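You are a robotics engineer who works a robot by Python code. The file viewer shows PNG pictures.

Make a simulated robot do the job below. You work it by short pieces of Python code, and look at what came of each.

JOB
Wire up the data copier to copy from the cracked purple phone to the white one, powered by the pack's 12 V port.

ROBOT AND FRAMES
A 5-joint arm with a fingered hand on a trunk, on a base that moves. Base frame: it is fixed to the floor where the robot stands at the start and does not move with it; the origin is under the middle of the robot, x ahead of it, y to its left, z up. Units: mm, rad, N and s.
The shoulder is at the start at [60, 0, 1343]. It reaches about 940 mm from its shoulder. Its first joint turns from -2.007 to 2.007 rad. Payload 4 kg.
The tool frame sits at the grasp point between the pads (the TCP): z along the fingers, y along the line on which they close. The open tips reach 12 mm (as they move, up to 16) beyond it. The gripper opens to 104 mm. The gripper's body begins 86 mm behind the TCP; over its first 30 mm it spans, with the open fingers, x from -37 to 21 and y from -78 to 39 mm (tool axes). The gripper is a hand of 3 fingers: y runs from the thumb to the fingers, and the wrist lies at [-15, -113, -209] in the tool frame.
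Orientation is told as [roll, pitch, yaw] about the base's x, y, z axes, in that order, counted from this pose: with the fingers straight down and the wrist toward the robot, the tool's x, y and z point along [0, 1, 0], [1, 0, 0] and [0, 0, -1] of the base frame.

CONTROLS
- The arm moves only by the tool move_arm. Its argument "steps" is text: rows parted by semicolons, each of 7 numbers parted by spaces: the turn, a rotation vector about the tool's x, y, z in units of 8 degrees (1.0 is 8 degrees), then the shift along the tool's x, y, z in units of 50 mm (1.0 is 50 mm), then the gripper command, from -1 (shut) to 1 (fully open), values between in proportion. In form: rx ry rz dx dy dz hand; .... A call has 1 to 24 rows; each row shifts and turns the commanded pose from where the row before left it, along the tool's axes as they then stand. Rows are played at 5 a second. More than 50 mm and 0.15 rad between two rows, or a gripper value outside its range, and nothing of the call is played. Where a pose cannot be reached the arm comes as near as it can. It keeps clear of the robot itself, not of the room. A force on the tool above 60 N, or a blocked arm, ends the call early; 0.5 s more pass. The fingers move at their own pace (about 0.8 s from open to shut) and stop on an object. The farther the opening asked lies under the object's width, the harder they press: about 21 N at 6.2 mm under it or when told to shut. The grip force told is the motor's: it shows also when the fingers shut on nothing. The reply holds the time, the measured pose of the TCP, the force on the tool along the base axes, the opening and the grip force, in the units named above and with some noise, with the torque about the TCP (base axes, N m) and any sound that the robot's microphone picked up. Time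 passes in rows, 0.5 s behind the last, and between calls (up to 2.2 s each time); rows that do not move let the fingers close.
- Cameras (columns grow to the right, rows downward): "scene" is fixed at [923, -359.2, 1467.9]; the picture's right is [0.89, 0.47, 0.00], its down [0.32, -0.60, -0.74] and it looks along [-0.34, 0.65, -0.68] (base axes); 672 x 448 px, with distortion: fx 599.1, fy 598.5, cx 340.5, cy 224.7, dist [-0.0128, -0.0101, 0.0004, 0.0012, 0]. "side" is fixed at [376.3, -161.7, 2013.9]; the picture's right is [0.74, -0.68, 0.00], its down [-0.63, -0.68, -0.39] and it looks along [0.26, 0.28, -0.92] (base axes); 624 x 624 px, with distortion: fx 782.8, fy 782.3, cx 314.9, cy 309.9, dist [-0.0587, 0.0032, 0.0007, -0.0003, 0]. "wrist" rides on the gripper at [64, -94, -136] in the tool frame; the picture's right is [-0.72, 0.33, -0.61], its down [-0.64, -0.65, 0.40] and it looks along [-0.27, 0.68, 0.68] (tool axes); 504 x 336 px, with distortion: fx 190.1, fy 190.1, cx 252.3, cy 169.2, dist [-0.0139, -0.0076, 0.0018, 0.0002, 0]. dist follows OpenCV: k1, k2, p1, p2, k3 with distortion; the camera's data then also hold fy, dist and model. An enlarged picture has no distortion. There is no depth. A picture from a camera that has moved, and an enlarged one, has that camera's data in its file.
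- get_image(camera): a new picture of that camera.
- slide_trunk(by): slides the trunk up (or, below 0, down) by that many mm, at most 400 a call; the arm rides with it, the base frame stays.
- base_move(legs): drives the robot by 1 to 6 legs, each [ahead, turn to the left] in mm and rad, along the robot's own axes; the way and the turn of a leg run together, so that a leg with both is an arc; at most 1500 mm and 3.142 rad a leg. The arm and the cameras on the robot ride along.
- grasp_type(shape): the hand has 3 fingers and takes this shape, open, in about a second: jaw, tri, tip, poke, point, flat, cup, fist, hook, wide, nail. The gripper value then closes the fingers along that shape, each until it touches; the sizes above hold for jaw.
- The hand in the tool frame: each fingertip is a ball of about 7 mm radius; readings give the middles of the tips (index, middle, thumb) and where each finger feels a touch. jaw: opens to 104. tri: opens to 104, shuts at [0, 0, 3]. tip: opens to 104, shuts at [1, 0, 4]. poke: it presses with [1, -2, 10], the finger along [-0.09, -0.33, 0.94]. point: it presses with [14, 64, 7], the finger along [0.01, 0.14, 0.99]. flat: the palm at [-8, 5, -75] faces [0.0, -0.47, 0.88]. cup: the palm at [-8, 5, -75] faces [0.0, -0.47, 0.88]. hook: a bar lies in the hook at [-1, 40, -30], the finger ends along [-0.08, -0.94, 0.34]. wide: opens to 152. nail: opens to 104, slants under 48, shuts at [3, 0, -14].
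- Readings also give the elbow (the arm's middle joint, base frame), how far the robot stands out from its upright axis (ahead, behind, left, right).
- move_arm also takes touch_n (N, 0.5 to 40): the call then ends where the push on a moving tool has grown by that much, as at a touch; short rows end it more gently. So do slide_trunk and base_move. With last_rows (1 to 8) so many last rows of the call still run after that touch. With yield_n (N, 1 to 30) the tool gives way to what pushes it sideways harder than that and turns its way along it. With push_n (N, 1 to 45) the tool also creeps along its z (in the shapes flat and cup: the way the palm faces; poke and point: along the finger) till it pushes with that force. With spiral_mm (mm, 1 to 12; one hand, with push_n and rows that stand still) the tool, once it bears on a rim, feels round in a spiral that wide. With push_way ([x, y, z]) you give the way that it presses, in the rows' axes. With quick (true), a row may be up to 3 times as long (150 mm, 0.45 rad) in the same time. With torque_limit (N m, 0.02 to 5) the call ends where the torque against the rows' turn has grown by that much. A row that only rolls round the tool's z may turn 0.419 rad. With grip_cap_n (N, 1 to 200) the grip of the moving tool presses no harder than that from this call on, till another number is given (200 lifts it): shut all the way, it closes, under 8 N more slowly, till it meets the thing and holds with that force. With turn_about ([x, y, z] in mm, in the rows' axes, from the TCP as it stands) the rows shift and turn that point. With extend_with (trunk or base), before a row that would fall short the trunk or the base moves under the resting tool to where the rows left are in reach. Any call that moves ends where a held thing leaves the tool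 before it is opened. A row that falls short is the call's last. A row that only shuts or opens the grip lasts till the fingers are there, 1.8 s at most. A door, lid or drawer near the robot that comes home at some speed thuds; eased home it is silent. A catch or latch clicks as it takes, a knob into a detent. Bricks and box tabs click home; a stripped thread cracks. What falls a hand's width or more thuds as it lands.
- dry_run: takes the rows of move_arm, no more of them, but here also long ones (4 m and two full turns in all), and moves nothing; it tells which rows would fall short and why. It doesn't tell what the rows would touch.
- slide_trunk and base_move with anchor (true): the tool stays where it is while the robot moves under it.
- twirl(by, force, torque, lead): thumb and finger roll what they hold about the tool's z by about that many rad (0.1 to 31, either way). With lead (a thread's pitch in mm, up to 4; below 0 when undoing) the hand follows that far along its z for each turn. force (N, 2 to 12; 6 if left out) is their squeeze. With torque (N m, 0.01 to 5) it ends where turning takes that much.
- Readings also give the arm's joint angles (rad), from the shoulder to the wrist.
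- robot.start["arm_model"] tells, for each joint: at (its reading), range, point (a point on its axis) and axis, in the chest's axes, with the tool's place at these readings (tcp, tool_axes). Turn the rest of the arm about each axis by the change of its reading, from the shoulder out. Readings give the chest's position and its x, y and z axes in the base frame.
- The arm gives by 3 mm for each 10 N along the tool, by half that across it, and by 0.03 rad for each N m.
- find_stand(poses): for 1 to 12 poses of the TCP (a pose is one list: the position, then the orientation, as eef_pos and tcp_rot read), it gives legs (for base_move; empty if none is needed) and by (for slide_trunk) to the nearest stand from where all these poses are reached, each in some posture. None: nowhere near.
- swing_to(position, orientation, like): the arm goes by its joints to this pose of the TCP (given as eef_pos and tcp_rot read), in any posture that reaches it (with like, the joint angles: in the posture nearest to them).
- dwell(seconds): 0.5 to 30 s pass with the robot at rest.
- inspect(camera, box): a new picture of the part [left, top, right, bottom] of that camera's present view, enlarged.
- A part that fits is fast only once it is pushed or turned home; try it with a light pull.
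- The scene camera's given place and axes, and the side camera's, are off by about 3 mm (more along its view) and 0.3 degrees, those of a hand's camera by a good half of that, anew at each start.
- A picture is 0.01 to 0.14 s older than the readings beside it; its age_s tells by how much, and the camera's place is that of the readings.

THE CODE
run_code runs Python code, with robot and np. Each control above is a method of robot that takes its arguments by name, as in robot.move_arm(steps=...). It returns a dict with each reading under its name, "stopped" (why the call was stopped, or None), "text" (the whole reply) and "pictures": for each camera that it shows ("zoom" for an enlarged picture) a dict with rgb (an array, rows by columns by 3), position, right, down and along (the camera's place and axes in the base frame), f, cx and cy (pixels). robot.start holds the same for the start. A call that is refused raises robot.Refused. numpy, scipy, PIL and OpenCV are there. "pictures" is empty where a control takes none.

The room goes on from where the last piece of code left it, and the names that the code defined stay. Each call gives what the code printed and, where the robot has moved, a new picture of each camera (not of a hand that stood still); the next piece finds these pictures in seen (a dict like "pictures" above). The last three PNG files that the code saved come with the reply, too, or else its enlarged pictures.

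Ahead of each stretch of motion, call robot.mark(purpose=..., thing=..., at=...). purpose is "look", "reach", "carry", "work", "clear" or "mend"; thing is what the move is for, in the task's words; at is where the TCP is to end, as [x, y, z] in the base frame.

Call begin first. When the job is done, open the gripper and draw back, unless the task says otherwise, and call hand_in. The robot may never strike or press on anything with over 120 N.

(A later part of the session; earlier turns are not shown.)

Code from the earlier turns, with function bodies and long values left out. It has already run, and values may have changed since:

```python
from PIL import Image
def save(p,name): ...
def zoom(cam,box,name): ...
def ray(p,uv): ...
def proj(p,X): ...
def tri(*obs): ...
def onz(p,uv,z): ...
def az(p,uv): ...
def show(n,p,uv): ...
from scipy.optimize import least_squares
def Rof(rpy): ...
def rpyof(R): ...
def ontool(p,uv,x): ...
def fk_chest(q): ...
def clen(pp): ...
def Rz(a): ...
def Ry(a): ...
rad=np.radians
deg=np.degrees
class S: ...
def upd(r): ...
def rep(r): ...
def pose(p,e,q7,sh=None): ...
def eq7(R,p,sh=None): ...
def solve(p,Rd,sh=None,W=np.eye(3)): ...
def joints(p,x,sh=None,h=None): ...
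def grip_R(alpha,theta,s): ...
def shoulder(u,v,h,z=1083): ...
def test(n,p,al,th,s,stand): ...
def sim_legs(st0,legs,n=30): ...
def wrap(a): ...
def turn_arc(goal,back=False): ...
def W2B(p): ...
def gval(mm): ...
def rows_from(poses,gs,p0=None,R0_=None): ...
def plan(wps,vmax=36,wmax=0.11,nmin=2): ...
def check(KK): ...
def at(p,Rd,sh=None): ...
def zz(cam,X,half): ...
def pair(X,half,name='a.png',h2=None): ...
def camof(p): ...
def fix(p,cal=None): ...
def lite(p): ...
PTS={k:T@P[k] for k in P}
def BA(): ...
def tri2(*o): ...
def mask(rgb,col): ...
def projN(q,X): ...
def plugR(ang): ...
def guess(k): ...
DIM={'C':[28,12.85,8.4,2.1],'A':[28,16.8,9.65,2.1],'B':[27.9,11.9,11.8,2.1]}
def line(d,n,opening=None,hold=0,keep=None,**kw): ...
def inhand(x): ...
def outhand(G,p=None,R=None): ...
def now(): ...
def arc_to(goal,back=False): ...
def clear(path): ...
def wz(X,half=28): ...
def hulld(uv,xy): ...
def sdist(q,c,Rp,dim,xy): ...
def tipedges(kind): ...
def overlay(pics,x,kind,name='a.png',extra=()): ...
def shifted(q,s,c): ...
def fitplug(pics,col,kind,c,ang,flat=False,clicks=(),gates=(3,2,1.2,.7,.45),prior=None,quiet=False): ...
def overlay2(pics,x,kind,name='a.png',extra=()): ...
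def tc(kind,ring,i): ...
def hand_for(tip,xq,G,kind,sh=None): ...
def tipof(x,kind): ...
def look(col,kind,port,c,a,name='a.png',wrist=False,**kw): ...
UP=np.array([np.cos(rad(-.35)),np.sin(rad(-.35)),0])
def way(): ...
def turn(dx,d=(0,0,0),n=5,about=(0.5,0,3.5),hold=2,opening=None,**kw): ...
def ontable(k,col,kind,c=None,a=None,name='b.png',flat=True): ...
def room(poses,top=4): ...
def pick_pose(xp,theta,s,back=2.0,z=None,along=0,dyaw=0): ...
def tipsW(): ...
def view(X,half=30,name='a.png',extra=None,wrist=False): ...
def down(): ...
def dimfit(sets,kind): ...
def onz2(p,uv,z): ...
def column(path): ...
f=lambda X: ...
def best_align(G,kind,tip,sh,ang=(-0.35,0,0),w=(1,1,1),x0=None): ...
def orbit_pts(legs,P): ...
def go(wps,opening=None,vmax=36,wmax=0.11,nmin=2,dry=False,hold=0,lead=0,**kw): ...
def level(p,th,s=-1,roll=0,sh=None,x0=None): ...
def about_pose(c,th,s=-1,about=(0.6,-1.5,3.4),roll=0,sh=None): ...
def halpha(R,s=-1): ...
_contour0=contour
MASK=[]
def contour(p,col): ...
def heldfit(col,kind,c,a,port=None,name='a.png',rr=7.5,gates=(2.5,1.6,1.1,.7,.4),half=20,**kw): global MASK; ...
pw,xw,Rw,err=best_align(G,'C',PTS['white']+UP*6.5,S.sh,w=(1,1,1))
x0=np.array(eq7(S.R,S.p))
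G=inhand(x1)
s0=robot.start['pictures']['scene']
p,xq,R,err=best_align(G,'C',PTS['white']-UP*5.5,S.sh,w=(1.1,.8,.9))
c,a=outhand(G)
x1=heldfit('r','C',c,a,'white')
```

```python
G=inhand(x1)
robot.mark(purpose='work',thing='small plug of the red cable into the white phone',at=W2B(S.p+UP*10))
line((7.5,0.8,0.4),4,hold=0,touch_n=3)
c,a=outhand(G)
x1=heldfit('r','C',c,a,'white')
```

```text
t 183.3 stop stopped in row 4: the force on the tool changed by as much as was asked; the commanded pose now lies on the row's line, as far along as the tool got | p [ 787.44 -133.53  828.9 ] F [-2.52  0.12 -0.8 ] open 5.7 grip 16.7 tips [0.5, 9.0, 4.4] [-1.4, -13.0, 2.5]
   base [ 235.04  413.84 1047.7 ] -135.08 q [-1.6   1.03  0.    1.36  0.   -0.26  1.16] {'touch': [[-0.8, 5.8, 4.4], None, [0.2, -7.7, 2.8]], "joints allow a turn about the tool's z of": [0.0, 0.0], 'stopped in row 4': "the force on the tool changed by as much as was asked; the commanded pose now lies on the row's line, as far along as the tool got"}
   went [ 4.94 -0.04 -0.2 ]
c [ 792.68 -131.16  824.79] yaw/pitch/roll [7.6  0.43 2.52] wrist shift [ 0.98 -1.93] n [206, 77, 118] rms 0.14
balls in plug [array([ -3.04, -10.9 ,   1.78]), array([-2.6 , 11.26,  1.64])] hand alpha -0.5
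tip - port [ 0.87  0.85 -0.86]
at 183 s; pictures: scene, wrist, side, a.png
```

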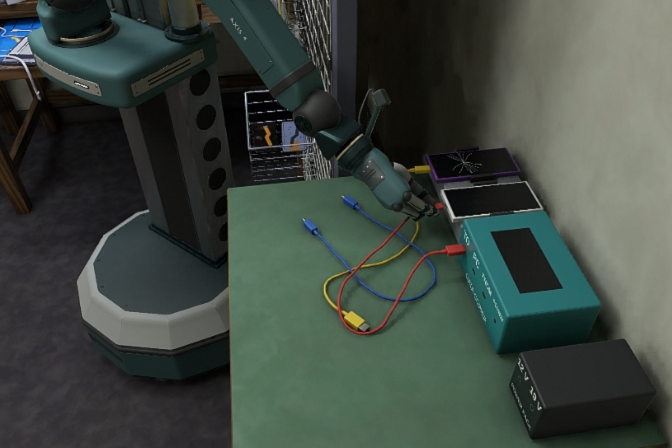

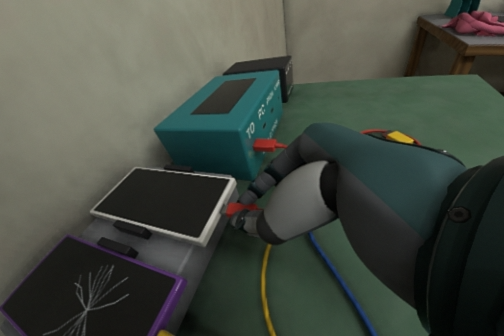

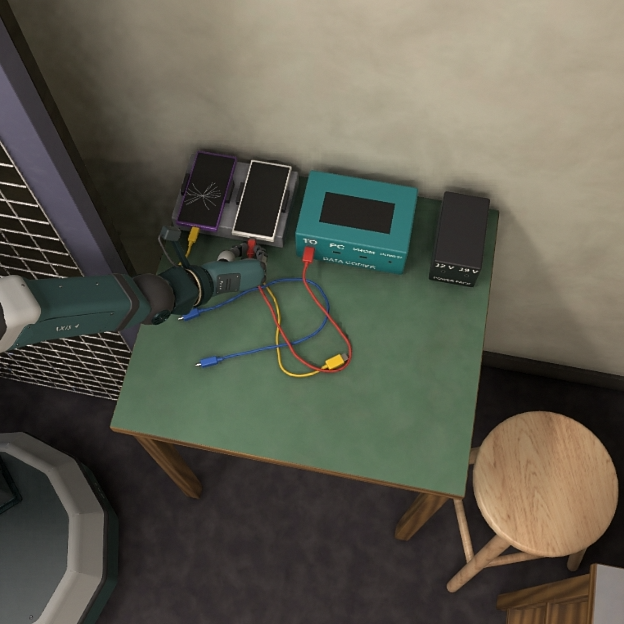

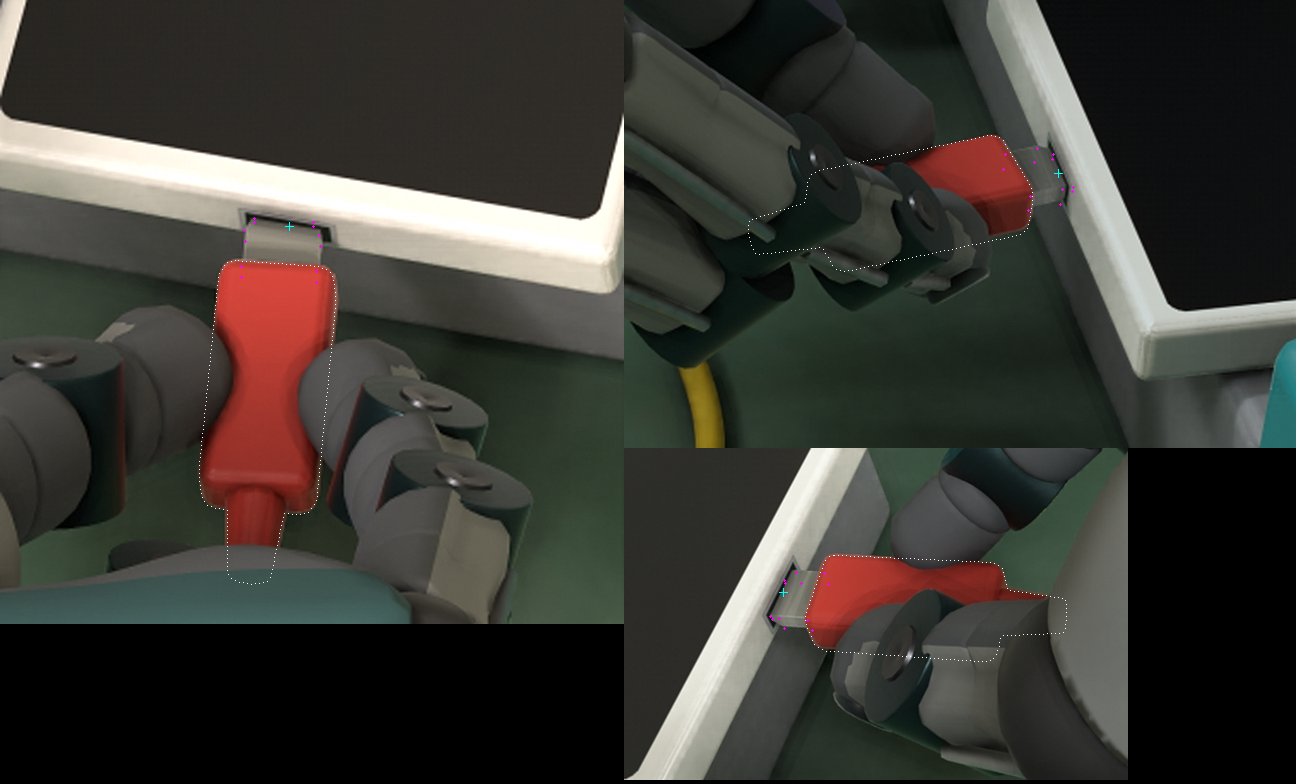

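```python
G=inhand(x1);tip=tipof(x1,'C');about=S.R.T@(tip-S.p)
p,xq,R,err=best_align(G,'C',PTS['white']+UP*1,S.sh,ang=(-.35,2.5,0),w=(1,1,1));x0=np.array(eq7(S.R,S.p));print(err,deg(xq-x0),outhand(G,p,R)[1])
turn(xq-x0,d=(-1.6,-0.7,0.9),n=3,about=about,hold=0)
line(UP*5,3,hold=0,touch_n=4)
c,a=outhand(G)
x1=heldfit('r','C',c,a,'white')
```

```text
[ 2.48 -2.33  6.24] [-3.02  3.81] [np.float64(5.741362178201896), np.float64(4.939726761649245), np.float64(2.3729038026836706)]
   turn [ 0.32 -4.45 -2.02] cam z 962.0
t 184.4 stop None | p [ 786.64 -132.94  827.1 ] F [-0.03  0.64 -0.1 ] open 6.7 grip 9.4 tips [0.5, 9.0, 4.4] [1.3, -13.9, 2.4]
   base [ 235.18  413.86 1047.7 ] -135.07 q [-1.6   1.04  0.    1.39  0.   -0.36  1.23] {'touch': [[0.6, 3.7, 3.8], None, [0.7, -8.5, 3.4]], "joints allow a turn about the tool's z of": [0.0, 0.0]}
   went [-0.81  0.59 -1.8 ] mean F [0. 0. 0.]
t 185.8 stop stopped in row 3: the force on the tool changed by as much as was asked; the commanded pose now lies on the row's line, as far along as the tool got | p [ 787.7  -132.85  828.  ] F [-2.4  -0.22  0.7 ] open 5.6 grip 19.4 tips [1.0, 7.6, 4.1] [-0.6, -13.2, 3.9]
   base [ 234.9   413.82 1047.7 ] -135.08 q [-1.6   1.05  0.    1.38  0.   -0.35  1.23] {'touch': [[0.9, 5.2, 3.3], None, [-0.6, -8.6, 2.9]], "joints allow a turn about the tool's z of": [0.0, 0.0], 'stopped in row 3': "the force on the tool changed by as much as was asked; the commanded pose now lies on the row's line, as far along as the tool got"}
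   went [1.06 0.09 0.9 ]
c [ 793.33 -130.41  824.  ] yaw/pitch/roll [5.27 2.77 4.3 ] wrist shift [ 1.1  -1.39] n [244, 75, 105] rms 0.14
balls in plug [array([-2.76, -9.66,  2.94]), array([-1.21, 11.08,  1.28])] hand alpha -2.0
tip - port [ 1.59  0.76 -0.81]
at 186 s; pictures: scene, wrist, side, a.png
```

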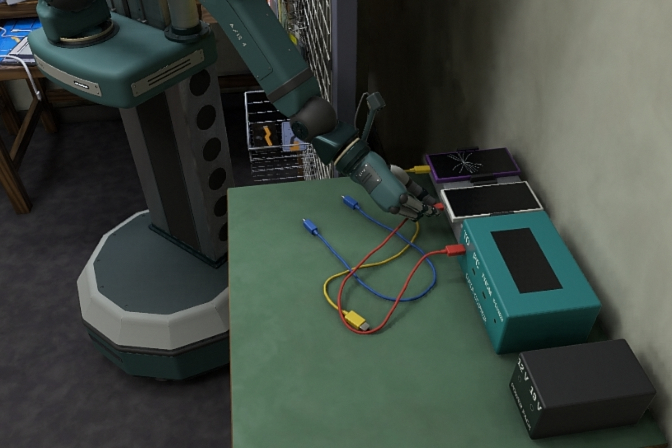

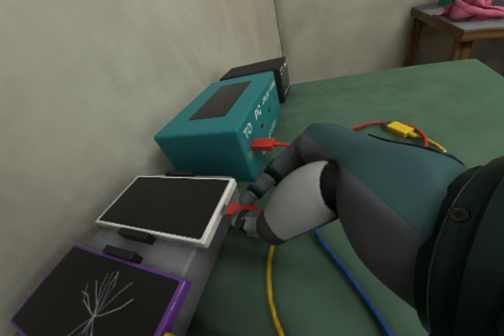

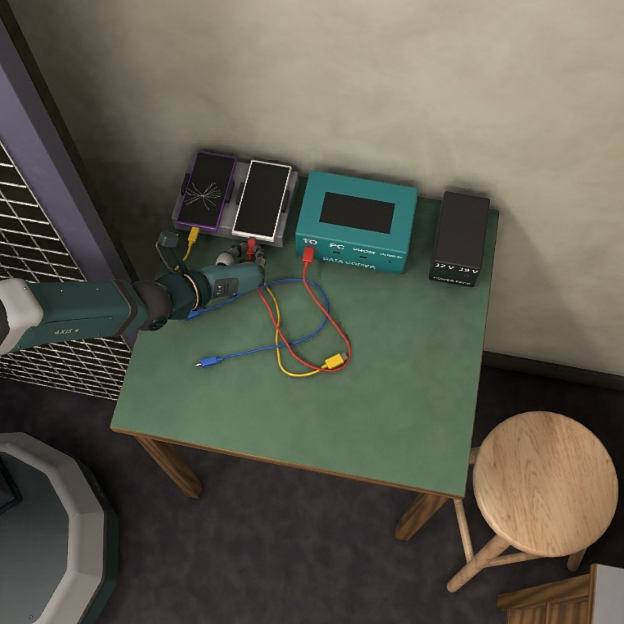

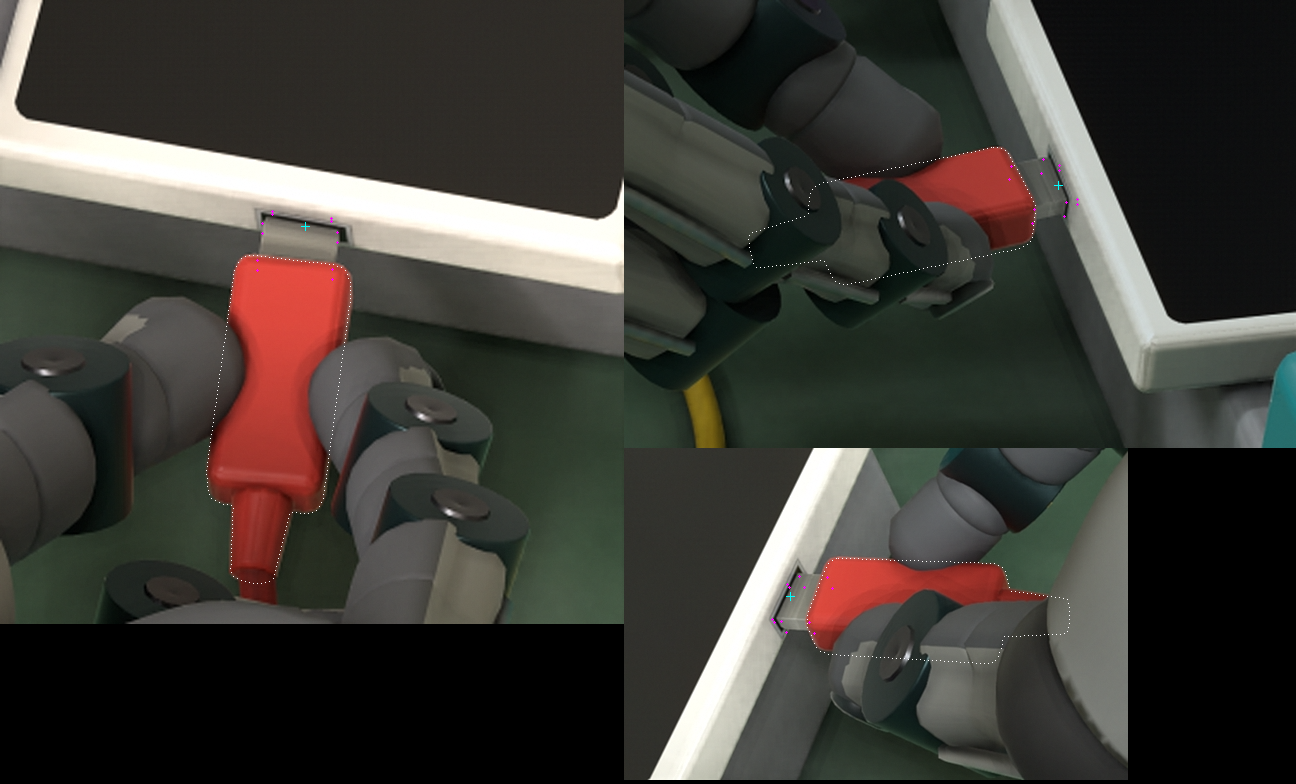

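```python
G=inhand(x1)
r=turn((0,0),d=(0,0.7,1.0),n=3,hold=9,push_n=15,push_way=way())
c,a=outhand(G)
x1=heldfit('r','C',c,[2,0,2],'white')
```

```text
turn [0.   0.   0.04] cam z 963.0
t 188.6 stop None | p [ 793.5 -133.4  831.6] F [-15.    -0.63   0.4 ] open 5.6 grip 20.9 tips [0.6, 9.0, 4.4] [-0.5, -11.7, 2.4]
   base [ 234.28  413.66 1046.6 ] -135.1 q [-1.61  1.06  0.    1.35  0.   -0.33  1.23] {'mean force': [-9.25, -8.25, 0.62], 'touch': [[0.3, 5.2, 5.0], None, [-0.2, -8.0, 3.8]], "joints allow a turn about the tool's z of": [0.0, 0.0], 'heard': 'snap'}
   went [ 5.8  -0.55  3.6 ] mean F [-12.34  -1.16   0.62]
c [ 797.52 -131.71  825.97] yaw/pitch/roll [ 8.52 -2.62 -0.99] wrist shift [-0.22 -2.1 ] n [222, 64, 112] rms 0.13
balls in plug [array([ -2.04, -10.55,   2.81]), array([-0.65, 10.14,  4.76])] hand alpha -1.8
tip - port [ 5.63  0.61 -0.77]
at 189 s; pictures: scene, wrist, side, a.png
```

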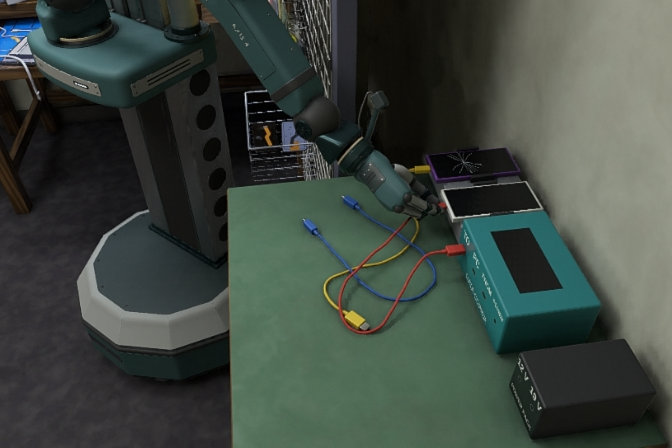

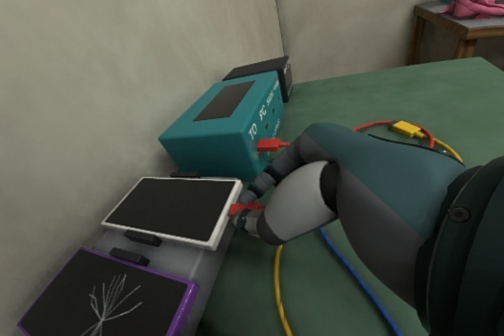

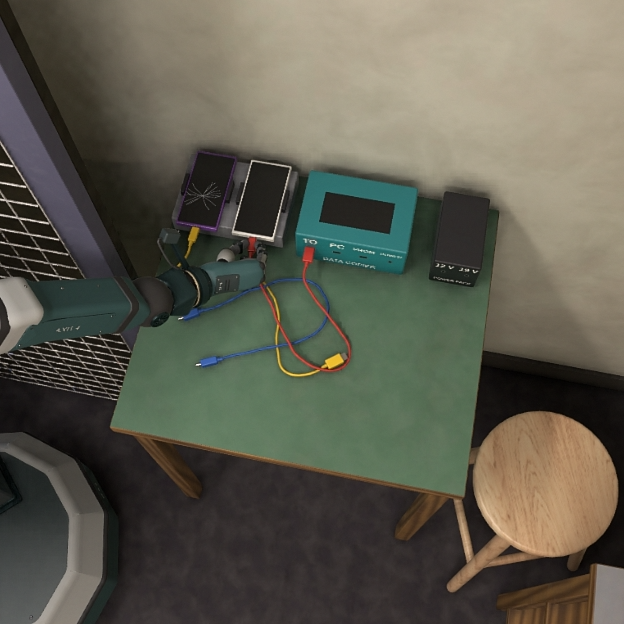

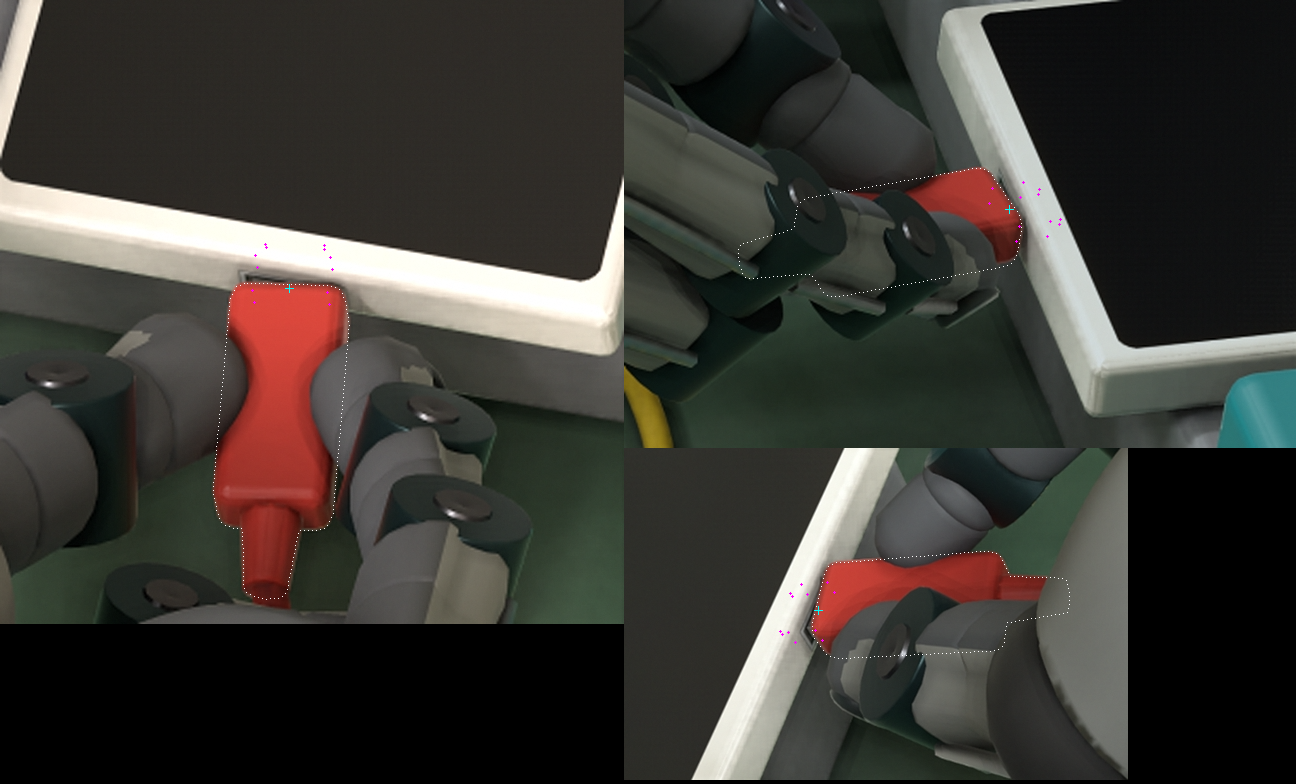

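```python
G=inhand(x1)
r=turn((0,0),d=(0,4.5,-1.0),n=3,hold=3,push_n=13,push_way=way())
c,a=outhand(G)
x1=heldfit('r','C',c-[0,1.5,0],[3,0,0],'white')
```

```text
turn [0.   0.   0.24] cam z 964.9
t 189.9 stop None | p [ 793.31 -130.28  829.4 ] F [-12.8   -2.87   0.3 ] open 5.7 grip 20.9 tips [0.6, 9.0, 4.4] [2.0, -12.2, 3.0]
   base [ 234.38  413.46 1046.6 ] -135.1 q [-1.61  1.06  0.    1.36  0.   -0.34  1.23] {'mean force': [-7.87, -9.65, -0.1], 'touch': [[0.2, 4.8, 4.4], None, [0.8, -7.8, 2.8]], "joints allow a turn about the tool's z of": [0.0, 0.0]}
   went [-0.19  3.12 -2.2 ] mean F [-12.06  -3.1   -0.1 ]
c [ 798.43 -128.93  825.55] yaw/pitch/roll [-0.09 -1.45  4.34] wrist shift [ 1.   -0.49] n [213, 86, 106] rms 0.15
balls in plug [array([ -1.42, -10.2 ,   2.04]), array([-1.29, 11.02,  3.72])] hand alpha -1.7
tip - port [ 6.79  0.34 -0.77]
at 190 s; pictures: scene, wrist, side, a.png
```

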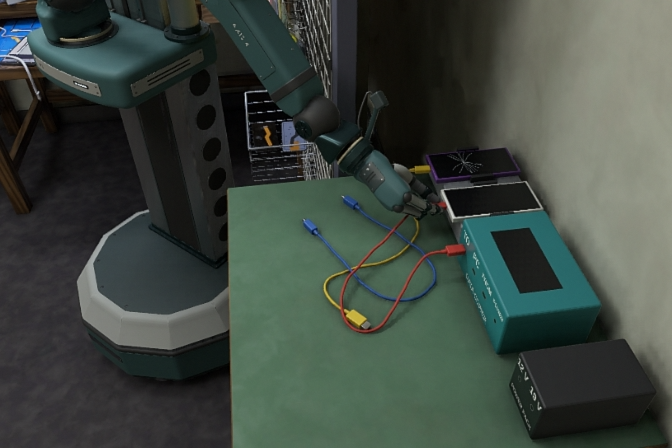

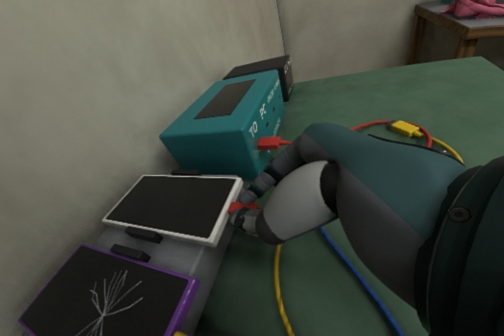

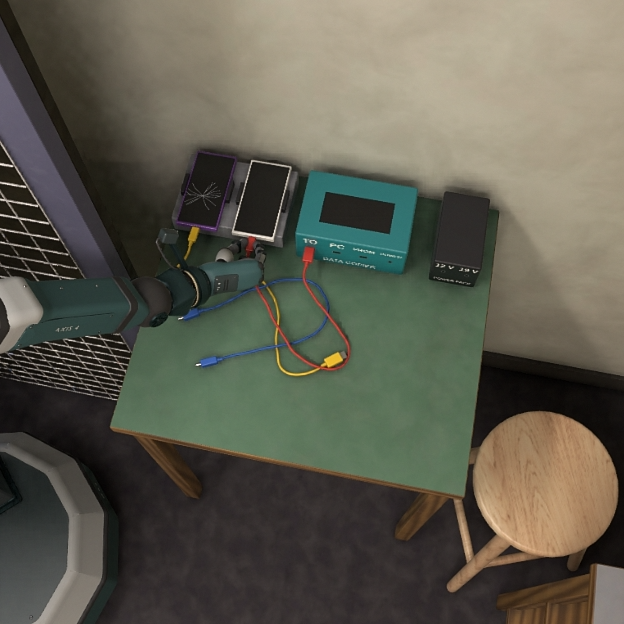

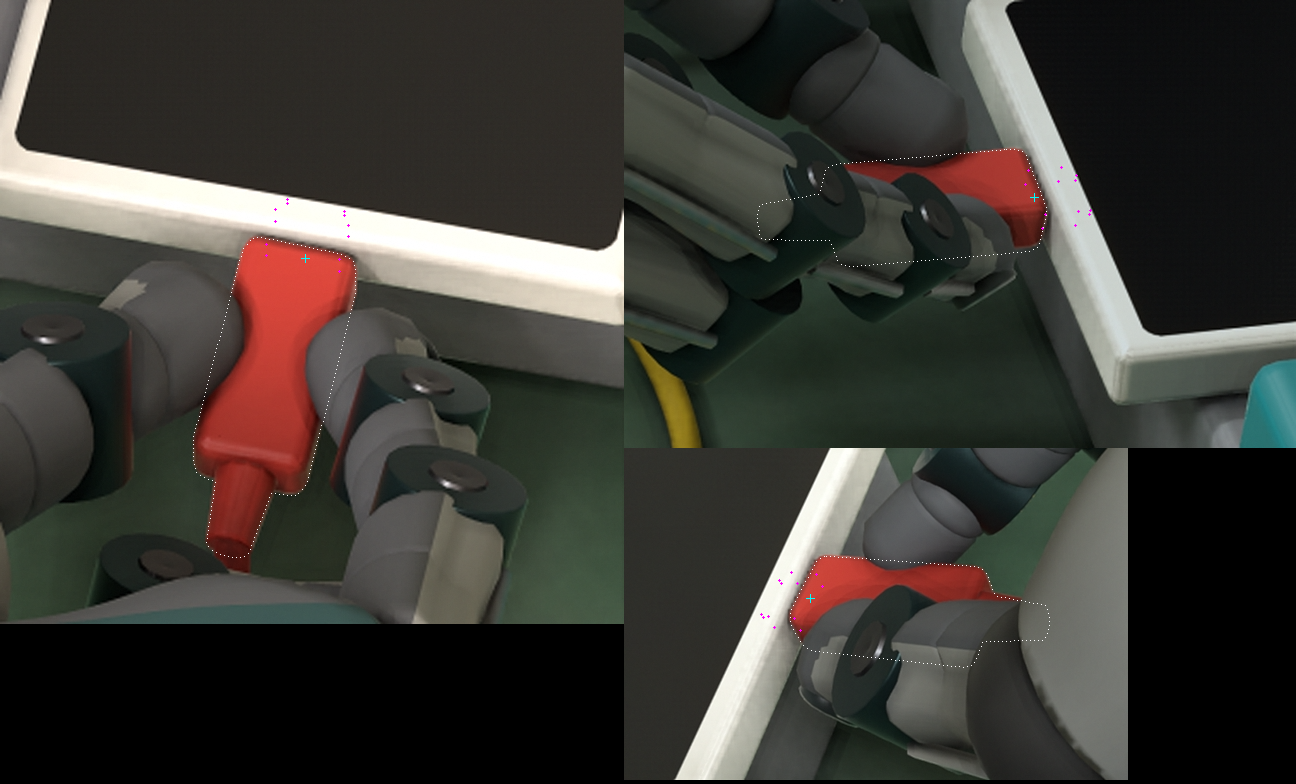

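```python
robot.mark(purpose='work',thing='light pull on the red plug in the white phone',at=W2B(S.p-UP*3))
r=turn((0,0),d=-UP*8.5+np.array([0,-1.3,0]),n=3,hold=3)
x1=heldfit('r','C',x1[:3],[1,0,2],'white')
z=robot.inspect(camera='side',box=[130,200,450,520])['pictures']['zoom'];Image.fromarray(z['rgb']).resize((1100,1100),Image.LANCZOS).save('c.png')
```

```text
turn [-0.    0.   -0.49] cam z 963.7
t 191.4 stop None | p [ 792.31 -130.29  828.5 ] F [ 2.91 -3.14 -0.2 ] open 5.6 grip 20.9 tips [0.6, 9.0, 4.4] [3.3, -13.7, 3.0]
   base [ 235.49  414.63 1046.4 ] -135.07 q [-1.61  1.05  0.    1.38  0.   -0.35  1.23] {'mean force': [2.63, -1.08, -0.8], 'touch': [[0.4, 4.7, 4.6], None, [2.7, -7.5, 2.7]], "joints allow a turn about the tool's z of": [0.0, 0.0]}
   went [-1.   -0.01 -0.9 ] mean F [ 1.48 -2.43 -0.8 ]
c [ 798.52 -128.7   825.06] yaw/pitch/roll [-0.28 -0.32  8.1 ] wrist shift [ 1.7  -0.98] n [237, 90, 106] rms 0.15
balls in plug [array([ -2.46, -10.35,   2.39]), array([-1.53, 12.5 ,  3.54])] hand alpha -1.8
tip - port [ 6.88  0.49 -0.86]
at 191 s; pictures: scene, wrist, side, a.png, c.png
```

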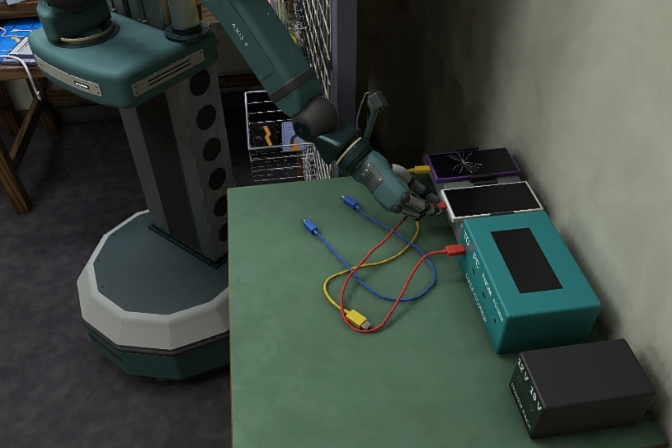

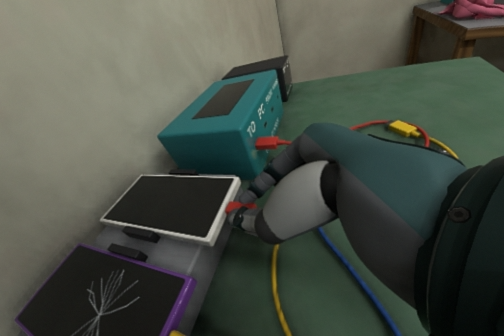

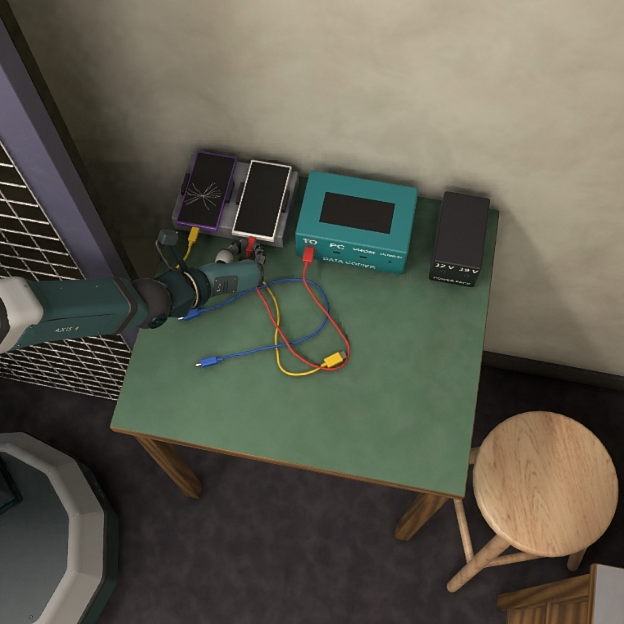

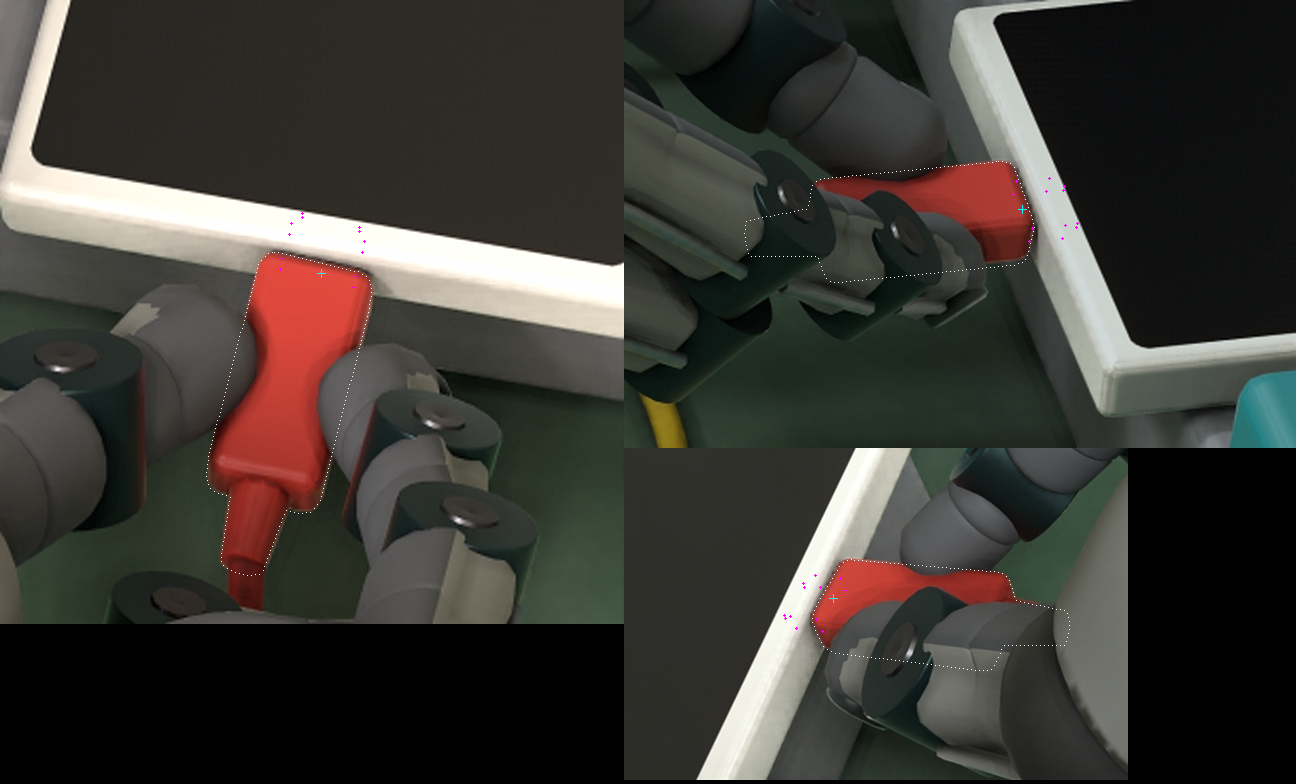

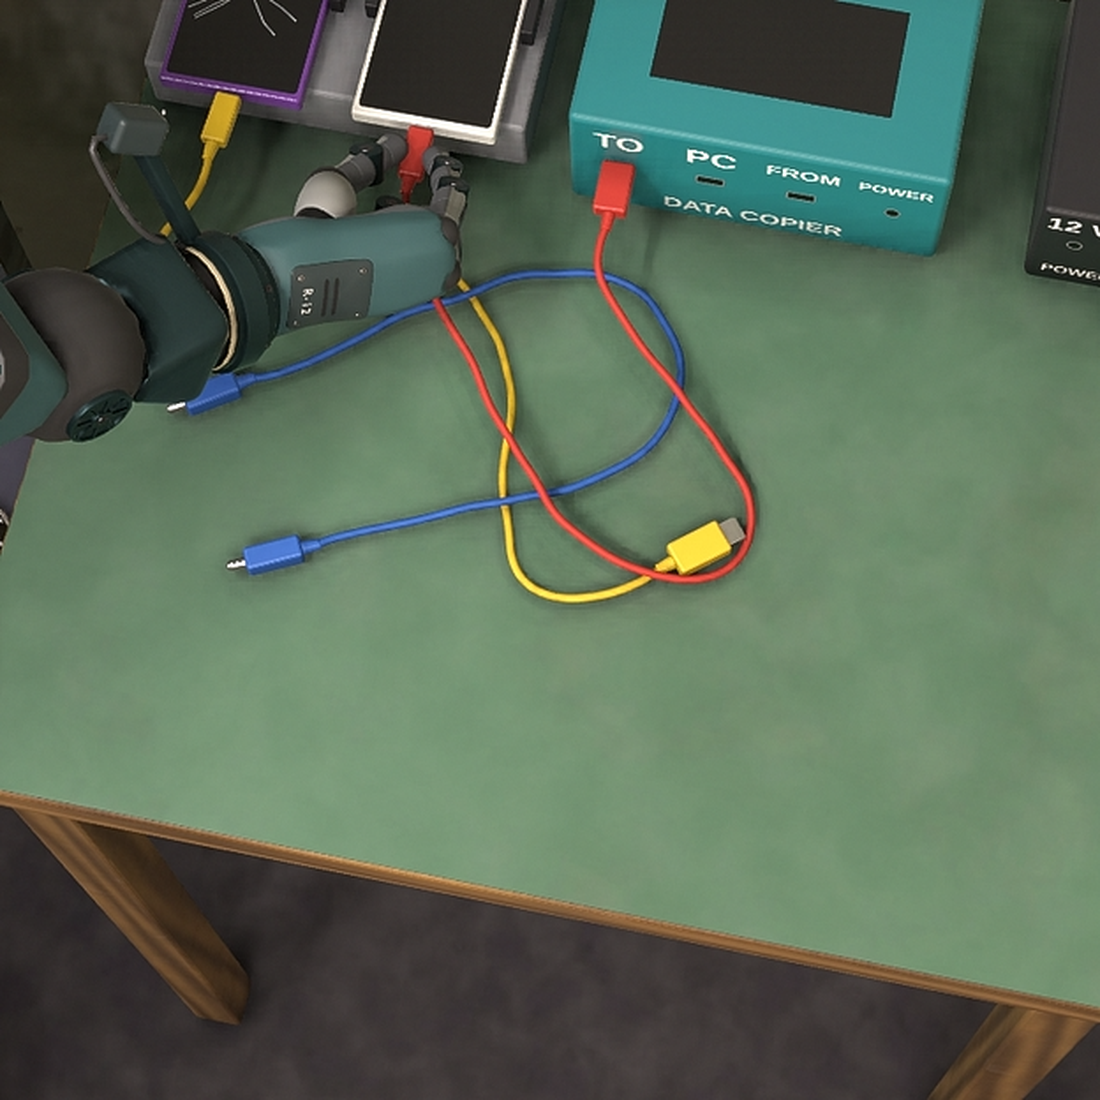

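```python
goalR=(120,-452);leg=arc_to(goalR);x0=np.array(eq7(S.R,S.p))
pu=np.array([752,-128,892.]);xu=x0+np.array([rad(10),rad(-12)])
path,tp=orbit_pts([leg],pu);print(leg,deg(path[-1,2]),clear(path),column(path),tp[::6].round())
wps=[(S.p+[-10,0,22],x0),(pu,xu)]
go(wps,opening=25,lead=1,dry=True)
robot.mark(purpose='clear',thing='small plug of the red cable',at=W2B(pu))
go(wps,opening=25,lead=1)
robot.mark(purpose='reach',thing='barrel plug of the blue cable',at=W2B([*tp[-1],892]))
r=robot.base_move(legs=[leg]);rep(r)
xb2=ontable('b2','b','B',c=[591,-102,786],a=[118,0,0],name='a.png')
pair(PTS['white']-UP*12,22,'b.png')
```

```text
[939.884993779148, 1.3081478659141137] -60.115249896554644 (26, (375, -661), (120, -452)) 26 [[ 752. -128.]
 [ 760. -125.]
 [ 768. -119.]
 [ 773. -112.]
 [ 777. -103.]
 [ 778.  -94.]]
rows 5 qmin [-1.61  0.83  1.41 -0.34  1.02] qmax [-1.58  1.01  1.48 -0.03  1.23] Dmax 577 ok
6 every row is in reach
fingertips at the last pose, as now bent (base frame): [[688.0, 338.0, 889.0], [645.0, 314.0, 931.0], [675.0, 355.0, 892.0]]
   room [(14.0, ('thumb', 'phones')), (14.8, ('idx', 'phones')), (24.1, ('wrist', 'post')), (31.3, ('thIP', 'phones'))]
rows 5 qmin [-1.61  0.83  1.41 -0.34  1.02] qmax [-1.58  1.01  1.48 -0.03  1.23] Dmax 577 ok
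t 193.7 stop None | p [ 751.71 -128.08  891.9 ] F [-0.5 -0.   0.4] open 25.8 grip 0.1 tips [0.2, 20.3, 3.7] [0.8, -21.0, 3.3]
   base [ 235.23  414.94 1046.4 ] -135.08 q [-1.58  0.83  0.    1.45  0.   -0.03  1.03] {"joints allow a turn about the tool's z of": [0.0, 0.0]}
   miss [-0.29 -0.08 -0.1 ] [ 0.28 -0.09 -0.27]
t 199.1 stop None | p [778.62 -89.53 891.3 ] F [-0.05  0.78 -0.2 ] open 25.8 grip 0.0 tips [0.2, 20.3, 3.7] [0.8, -21.0, 3.3]
   base [ 126.94 -458.78 1047.7 ] -59.09 q [-1.58  0.83  0.    1.45  0.   -0.03  1.03] {'cut short': 'leg 1'}
c [ 590.88 -102.04  786.29] yaw/pitch/roll [115.83   0.     0.  ] wrist shift [0. 0.] n [322, 181] rms 0.12
at 199 s; pictures: scene, wrist, side, a.png, b.png
```

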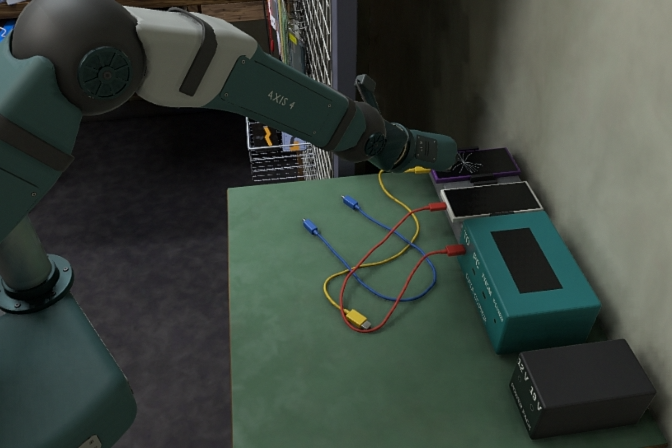

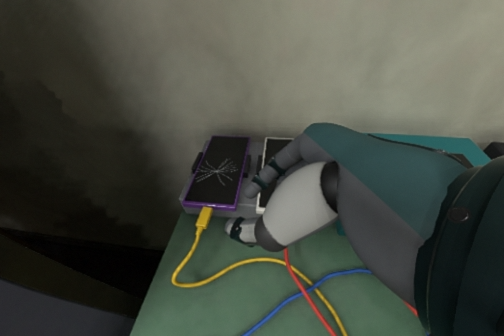

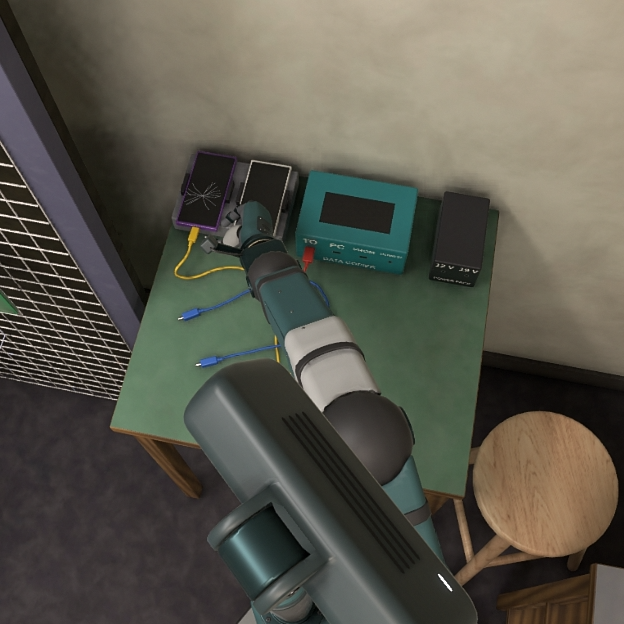

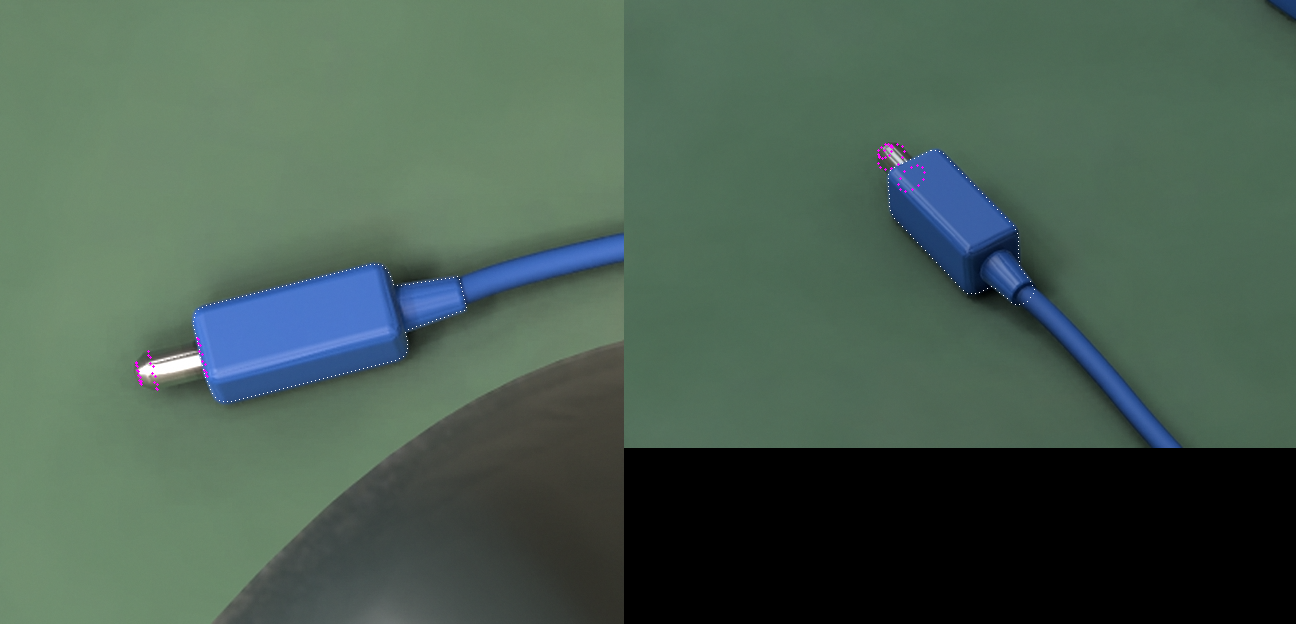

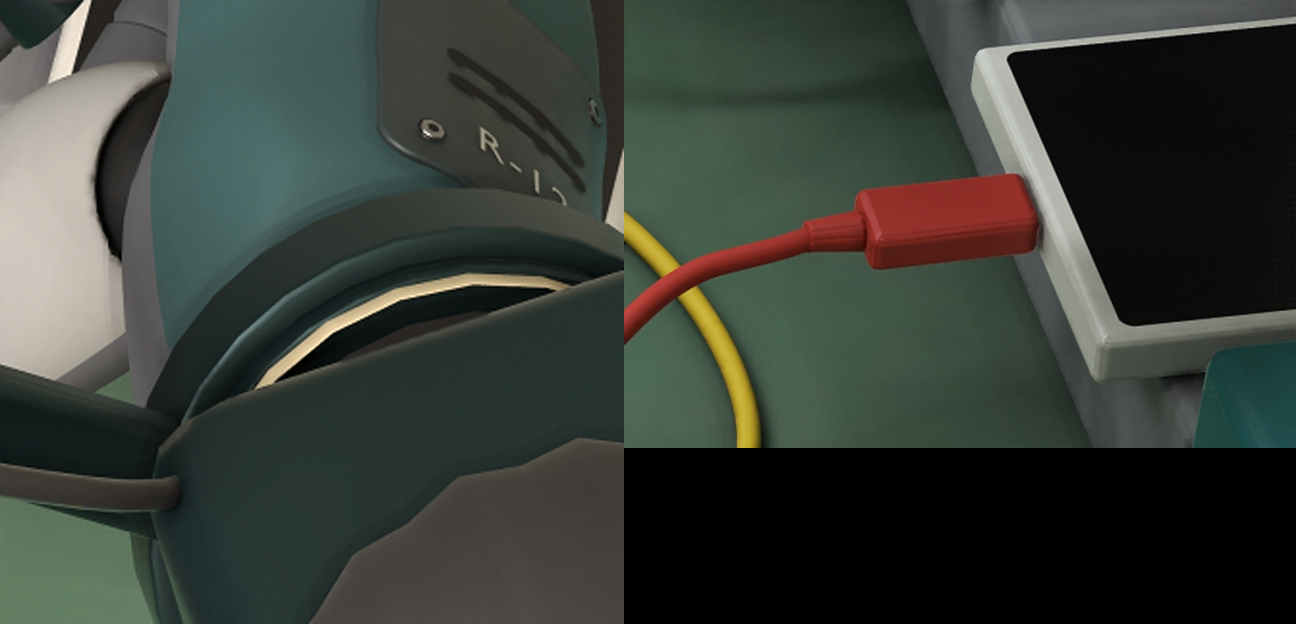

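```python
xb1=ontable('b1','b','B',c=[668,-51,786],a=[125,0,0],name='a.png')
for nm,xb in (('b2',xb2),('b1',xb1)):
  for th in (5,10,15,20):
    p,xq,R,err=pick_pose(xb,th,-1,back=5,z=792.5);print(nm,th,p,deg(xq),err,joints(p,xq)['q'],joints(p,xq)['D'])
def axis_align(G,kind,tip,sh=None,dirn=None,x0=(rad(170),rad(90))):
    dirn=UP if dirn is None else dirn
    f=lambda xq:(hand_for(tip,xq,G,kind,sh)[1]@G[1])[:,0]-dirn
    s_=least_squares(f,np.array(x0));p,R=hand_for(tip,s_.x,G,kind,sh);return p,s_.x,R,s_.fun
p,xq,R,err=pick_pose(xb2,14,-1,back=5,z=792.5);Gb=(R.T@(xb2[:3]-p),R.T@plugR(xb2[3:6]))
for port in ('POWER','12V'):
    p,xq,R,e=axis_align(Gb,'B',PTS[port]+UP*9);print(port,p,deg(xq),e.round(3),joints(p,xq),outhand(Gb,p,R)[1]);room([(p,R)])
```

```text
c [667.56 -51.11 786.61] yaw/pitch/roll [123.41  -0.     0.  ] wrist shift [0. 0.] n [307, 189] rms 0.11
b2 5 [ 592.86 -107.52  792.5 ] [142.99  14.86] [3.03 2.59 2.82] [-1.74  0.72  1.85 -0.08  0.26] 477
b2 10 [ 592.99 -107.78  792.5 ] [141.87  17.57] [0.58 0.49 0.56] [-1.74  0.72  1.87 -0.11  0.31] 473
b2 15 [ 593.11 -108.03  792.5 ] [140.58  20.36] [-1.77 -1.49 -1.79] [-1.73  0.72  1.89 -0.15  0.36] 467
b2 20 [ 593.23 -108.27  792.5 ] [139.1   23.27] [-3.99 -3.35 -4.27] [-1.73  0.72  1.91 -0.2   0.41] 462
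b1 5 [670.25 -56.28 792.5 ] [142.71   8.16] [-0.05 -0.04 -0.05] [-1.73  0.91  1.45  0.13  0.14] 570
b1 10 [670.4  -56.52 792.5 ] [142.05  10.96] [-2.55 -2.12 -2.44] [-1.72  0.91  1.46  0.11  0.19] 567
b1 15 [670.56 -56.75 792.5 ] [141.21  13.83] [-4.98 -4.11 -4.91] [-1.72  0.91  1.48  0.08  0.24] 563
b1 20 [670.71 -56.98 792.5 ] [140.16  16.81] [-7.31 -6.01 -7.48] [-1.72  0.9   1.5   0.04  0.29] 559
POWER [ 790.31 -371.84  830.91] [170.83 108.85] [-0. -0.  0.] {'q': array([-1.2 ,  0.85,  1.37,  0.76,  1.9 ]), 'D': 584, 'rho': np.float64(9.8), 'W': array([ 733., -411., 1059.])} [np.float64(-0.35000000141636195), np.float64(6.522427096370863e-10), np.float64(39.89314719537201)]
   room [(10.0, ('thumb', 'copier')), (11.1, ('idx', 'copier')), (11.3, ('thIP', 'copier')), (17.6, ('MCPi', 'pack'))]
12V [ 789.74 -462.73  831.01] [170.97 100.33] [ 0. -0.  0.] {'q': array([-1.06,  0.82,  1.42,  0.74,  1.75]), 'D': 575, 'rho': np.float64(1.4), 'W': array([ 733., -496., 1060.])} [np.float64(-0.35000000000015313), np.float64(-0.0), np.float64(38.5397597415605)]
   room [(10.1, ('thumb', 'pack')), (11.1, ('idx', 'pack')), (11.3, ('thIP', 'pack')), (25.5, ('MCPi', 'pack'))]
at 199 s; pictures: a.png
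```

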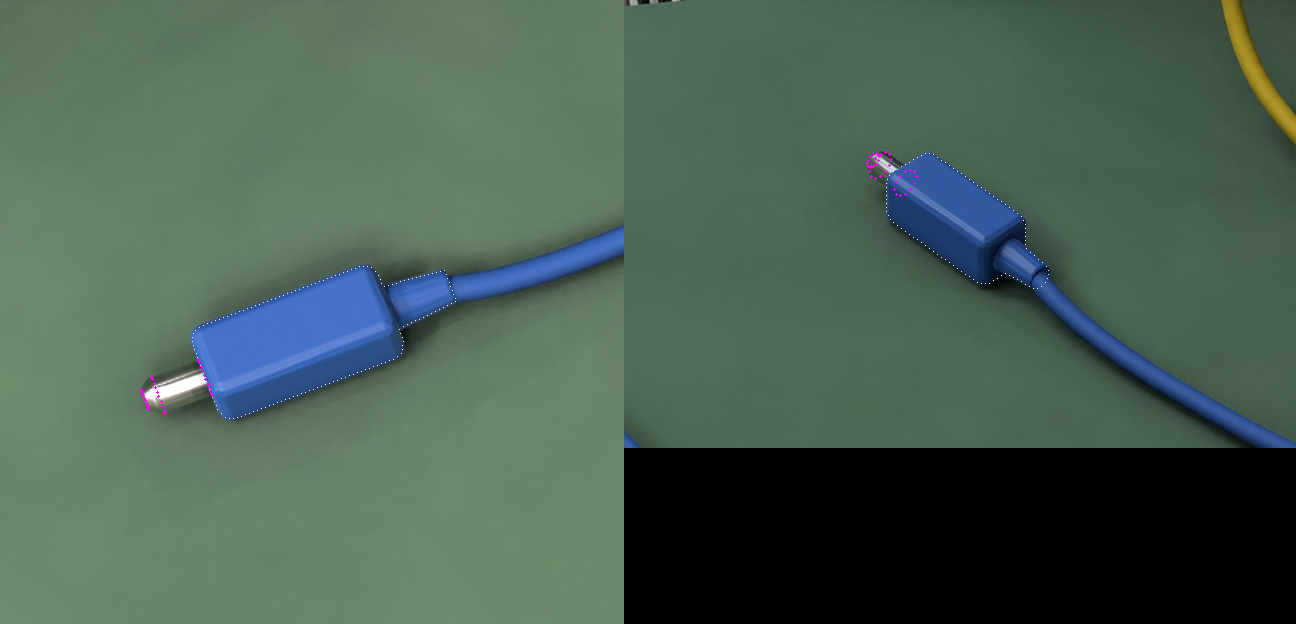

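```python
pp,xq,R,err=pick_pose(xb2,11.3,-1,back=4.5,z=792.8);pp=pp+R[:,1]*1.8;print(pp,err)
x0=np.array(eq7(S.R,S.p))
wps=[(pp+[40,4,62],xq*0.85+x0*0.15),(pp+[0,0,7],xq)]
go(wps,opening=24,dry=True)
robot.mark(purpose='reach',thing='barrel plug of the blue cable',at=W2B(pp))
go(wps,opening=24,hold=1)
pics=view(xb2[:3]+[0,0,4],26,'a.png',wrist=True)
Rp=plugR(xb2[3:6]);print([Rp.T@(t-xb2[:3]) for t in tipsW()])
```

```text
[ 594.42 -106.61  792.8 ] [-0.02 -0.02 -0.02]
rows 10 qmin [-1.73  0.65  1.47 -0.11  0.32] qmax [-1.58  0.82  1.87  0.03  0.99] Dmax 566 ok
10 every row is in reach
fingertips at the last pose, as now bent (base frame): [[550.0, 284.0, 796.0], [555.0, 254.0, 844.0], [530.0, 248.0, 797.0]]
   room [(7.9, ('idx', 'table')), (7.9, ('thumb', 'table')), (25.4, ('thIP', 'table')), (37.1, ('midDIP', 'table'))]
rows 10 qmin [-1.73  0.65  1.47 -0.11  0.32] qmax [-1.58  0.82  1.87  0.03  0.99] Dmax 566 ok
t 201.6 stop None | p [ 594.13 -107.14  801.5 ] F [ 0.24 -0.18  0.  ] open 23.8 grip 0.1 tips [-0.4, 17.9, 5.1] [-0.4, -19.7, 3.0]
   base [ 126.94 -458.78 1047.7 ] -59.06 q [-1.73  0.7   0.    1.88  0.   -0.11  0.32] {"joints allow a turn about the tool's z of": [0.0, 0.0]}
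   miss [-0.3  -0.53  1.7 ] [ 0.04  0.09 -0.14]
[array([ -5.46, -18.6 ,  10.12]), array([-5.73, 19.  , 12.21])]
at 202 s; pictures: scene, wrist, side, a.png
```

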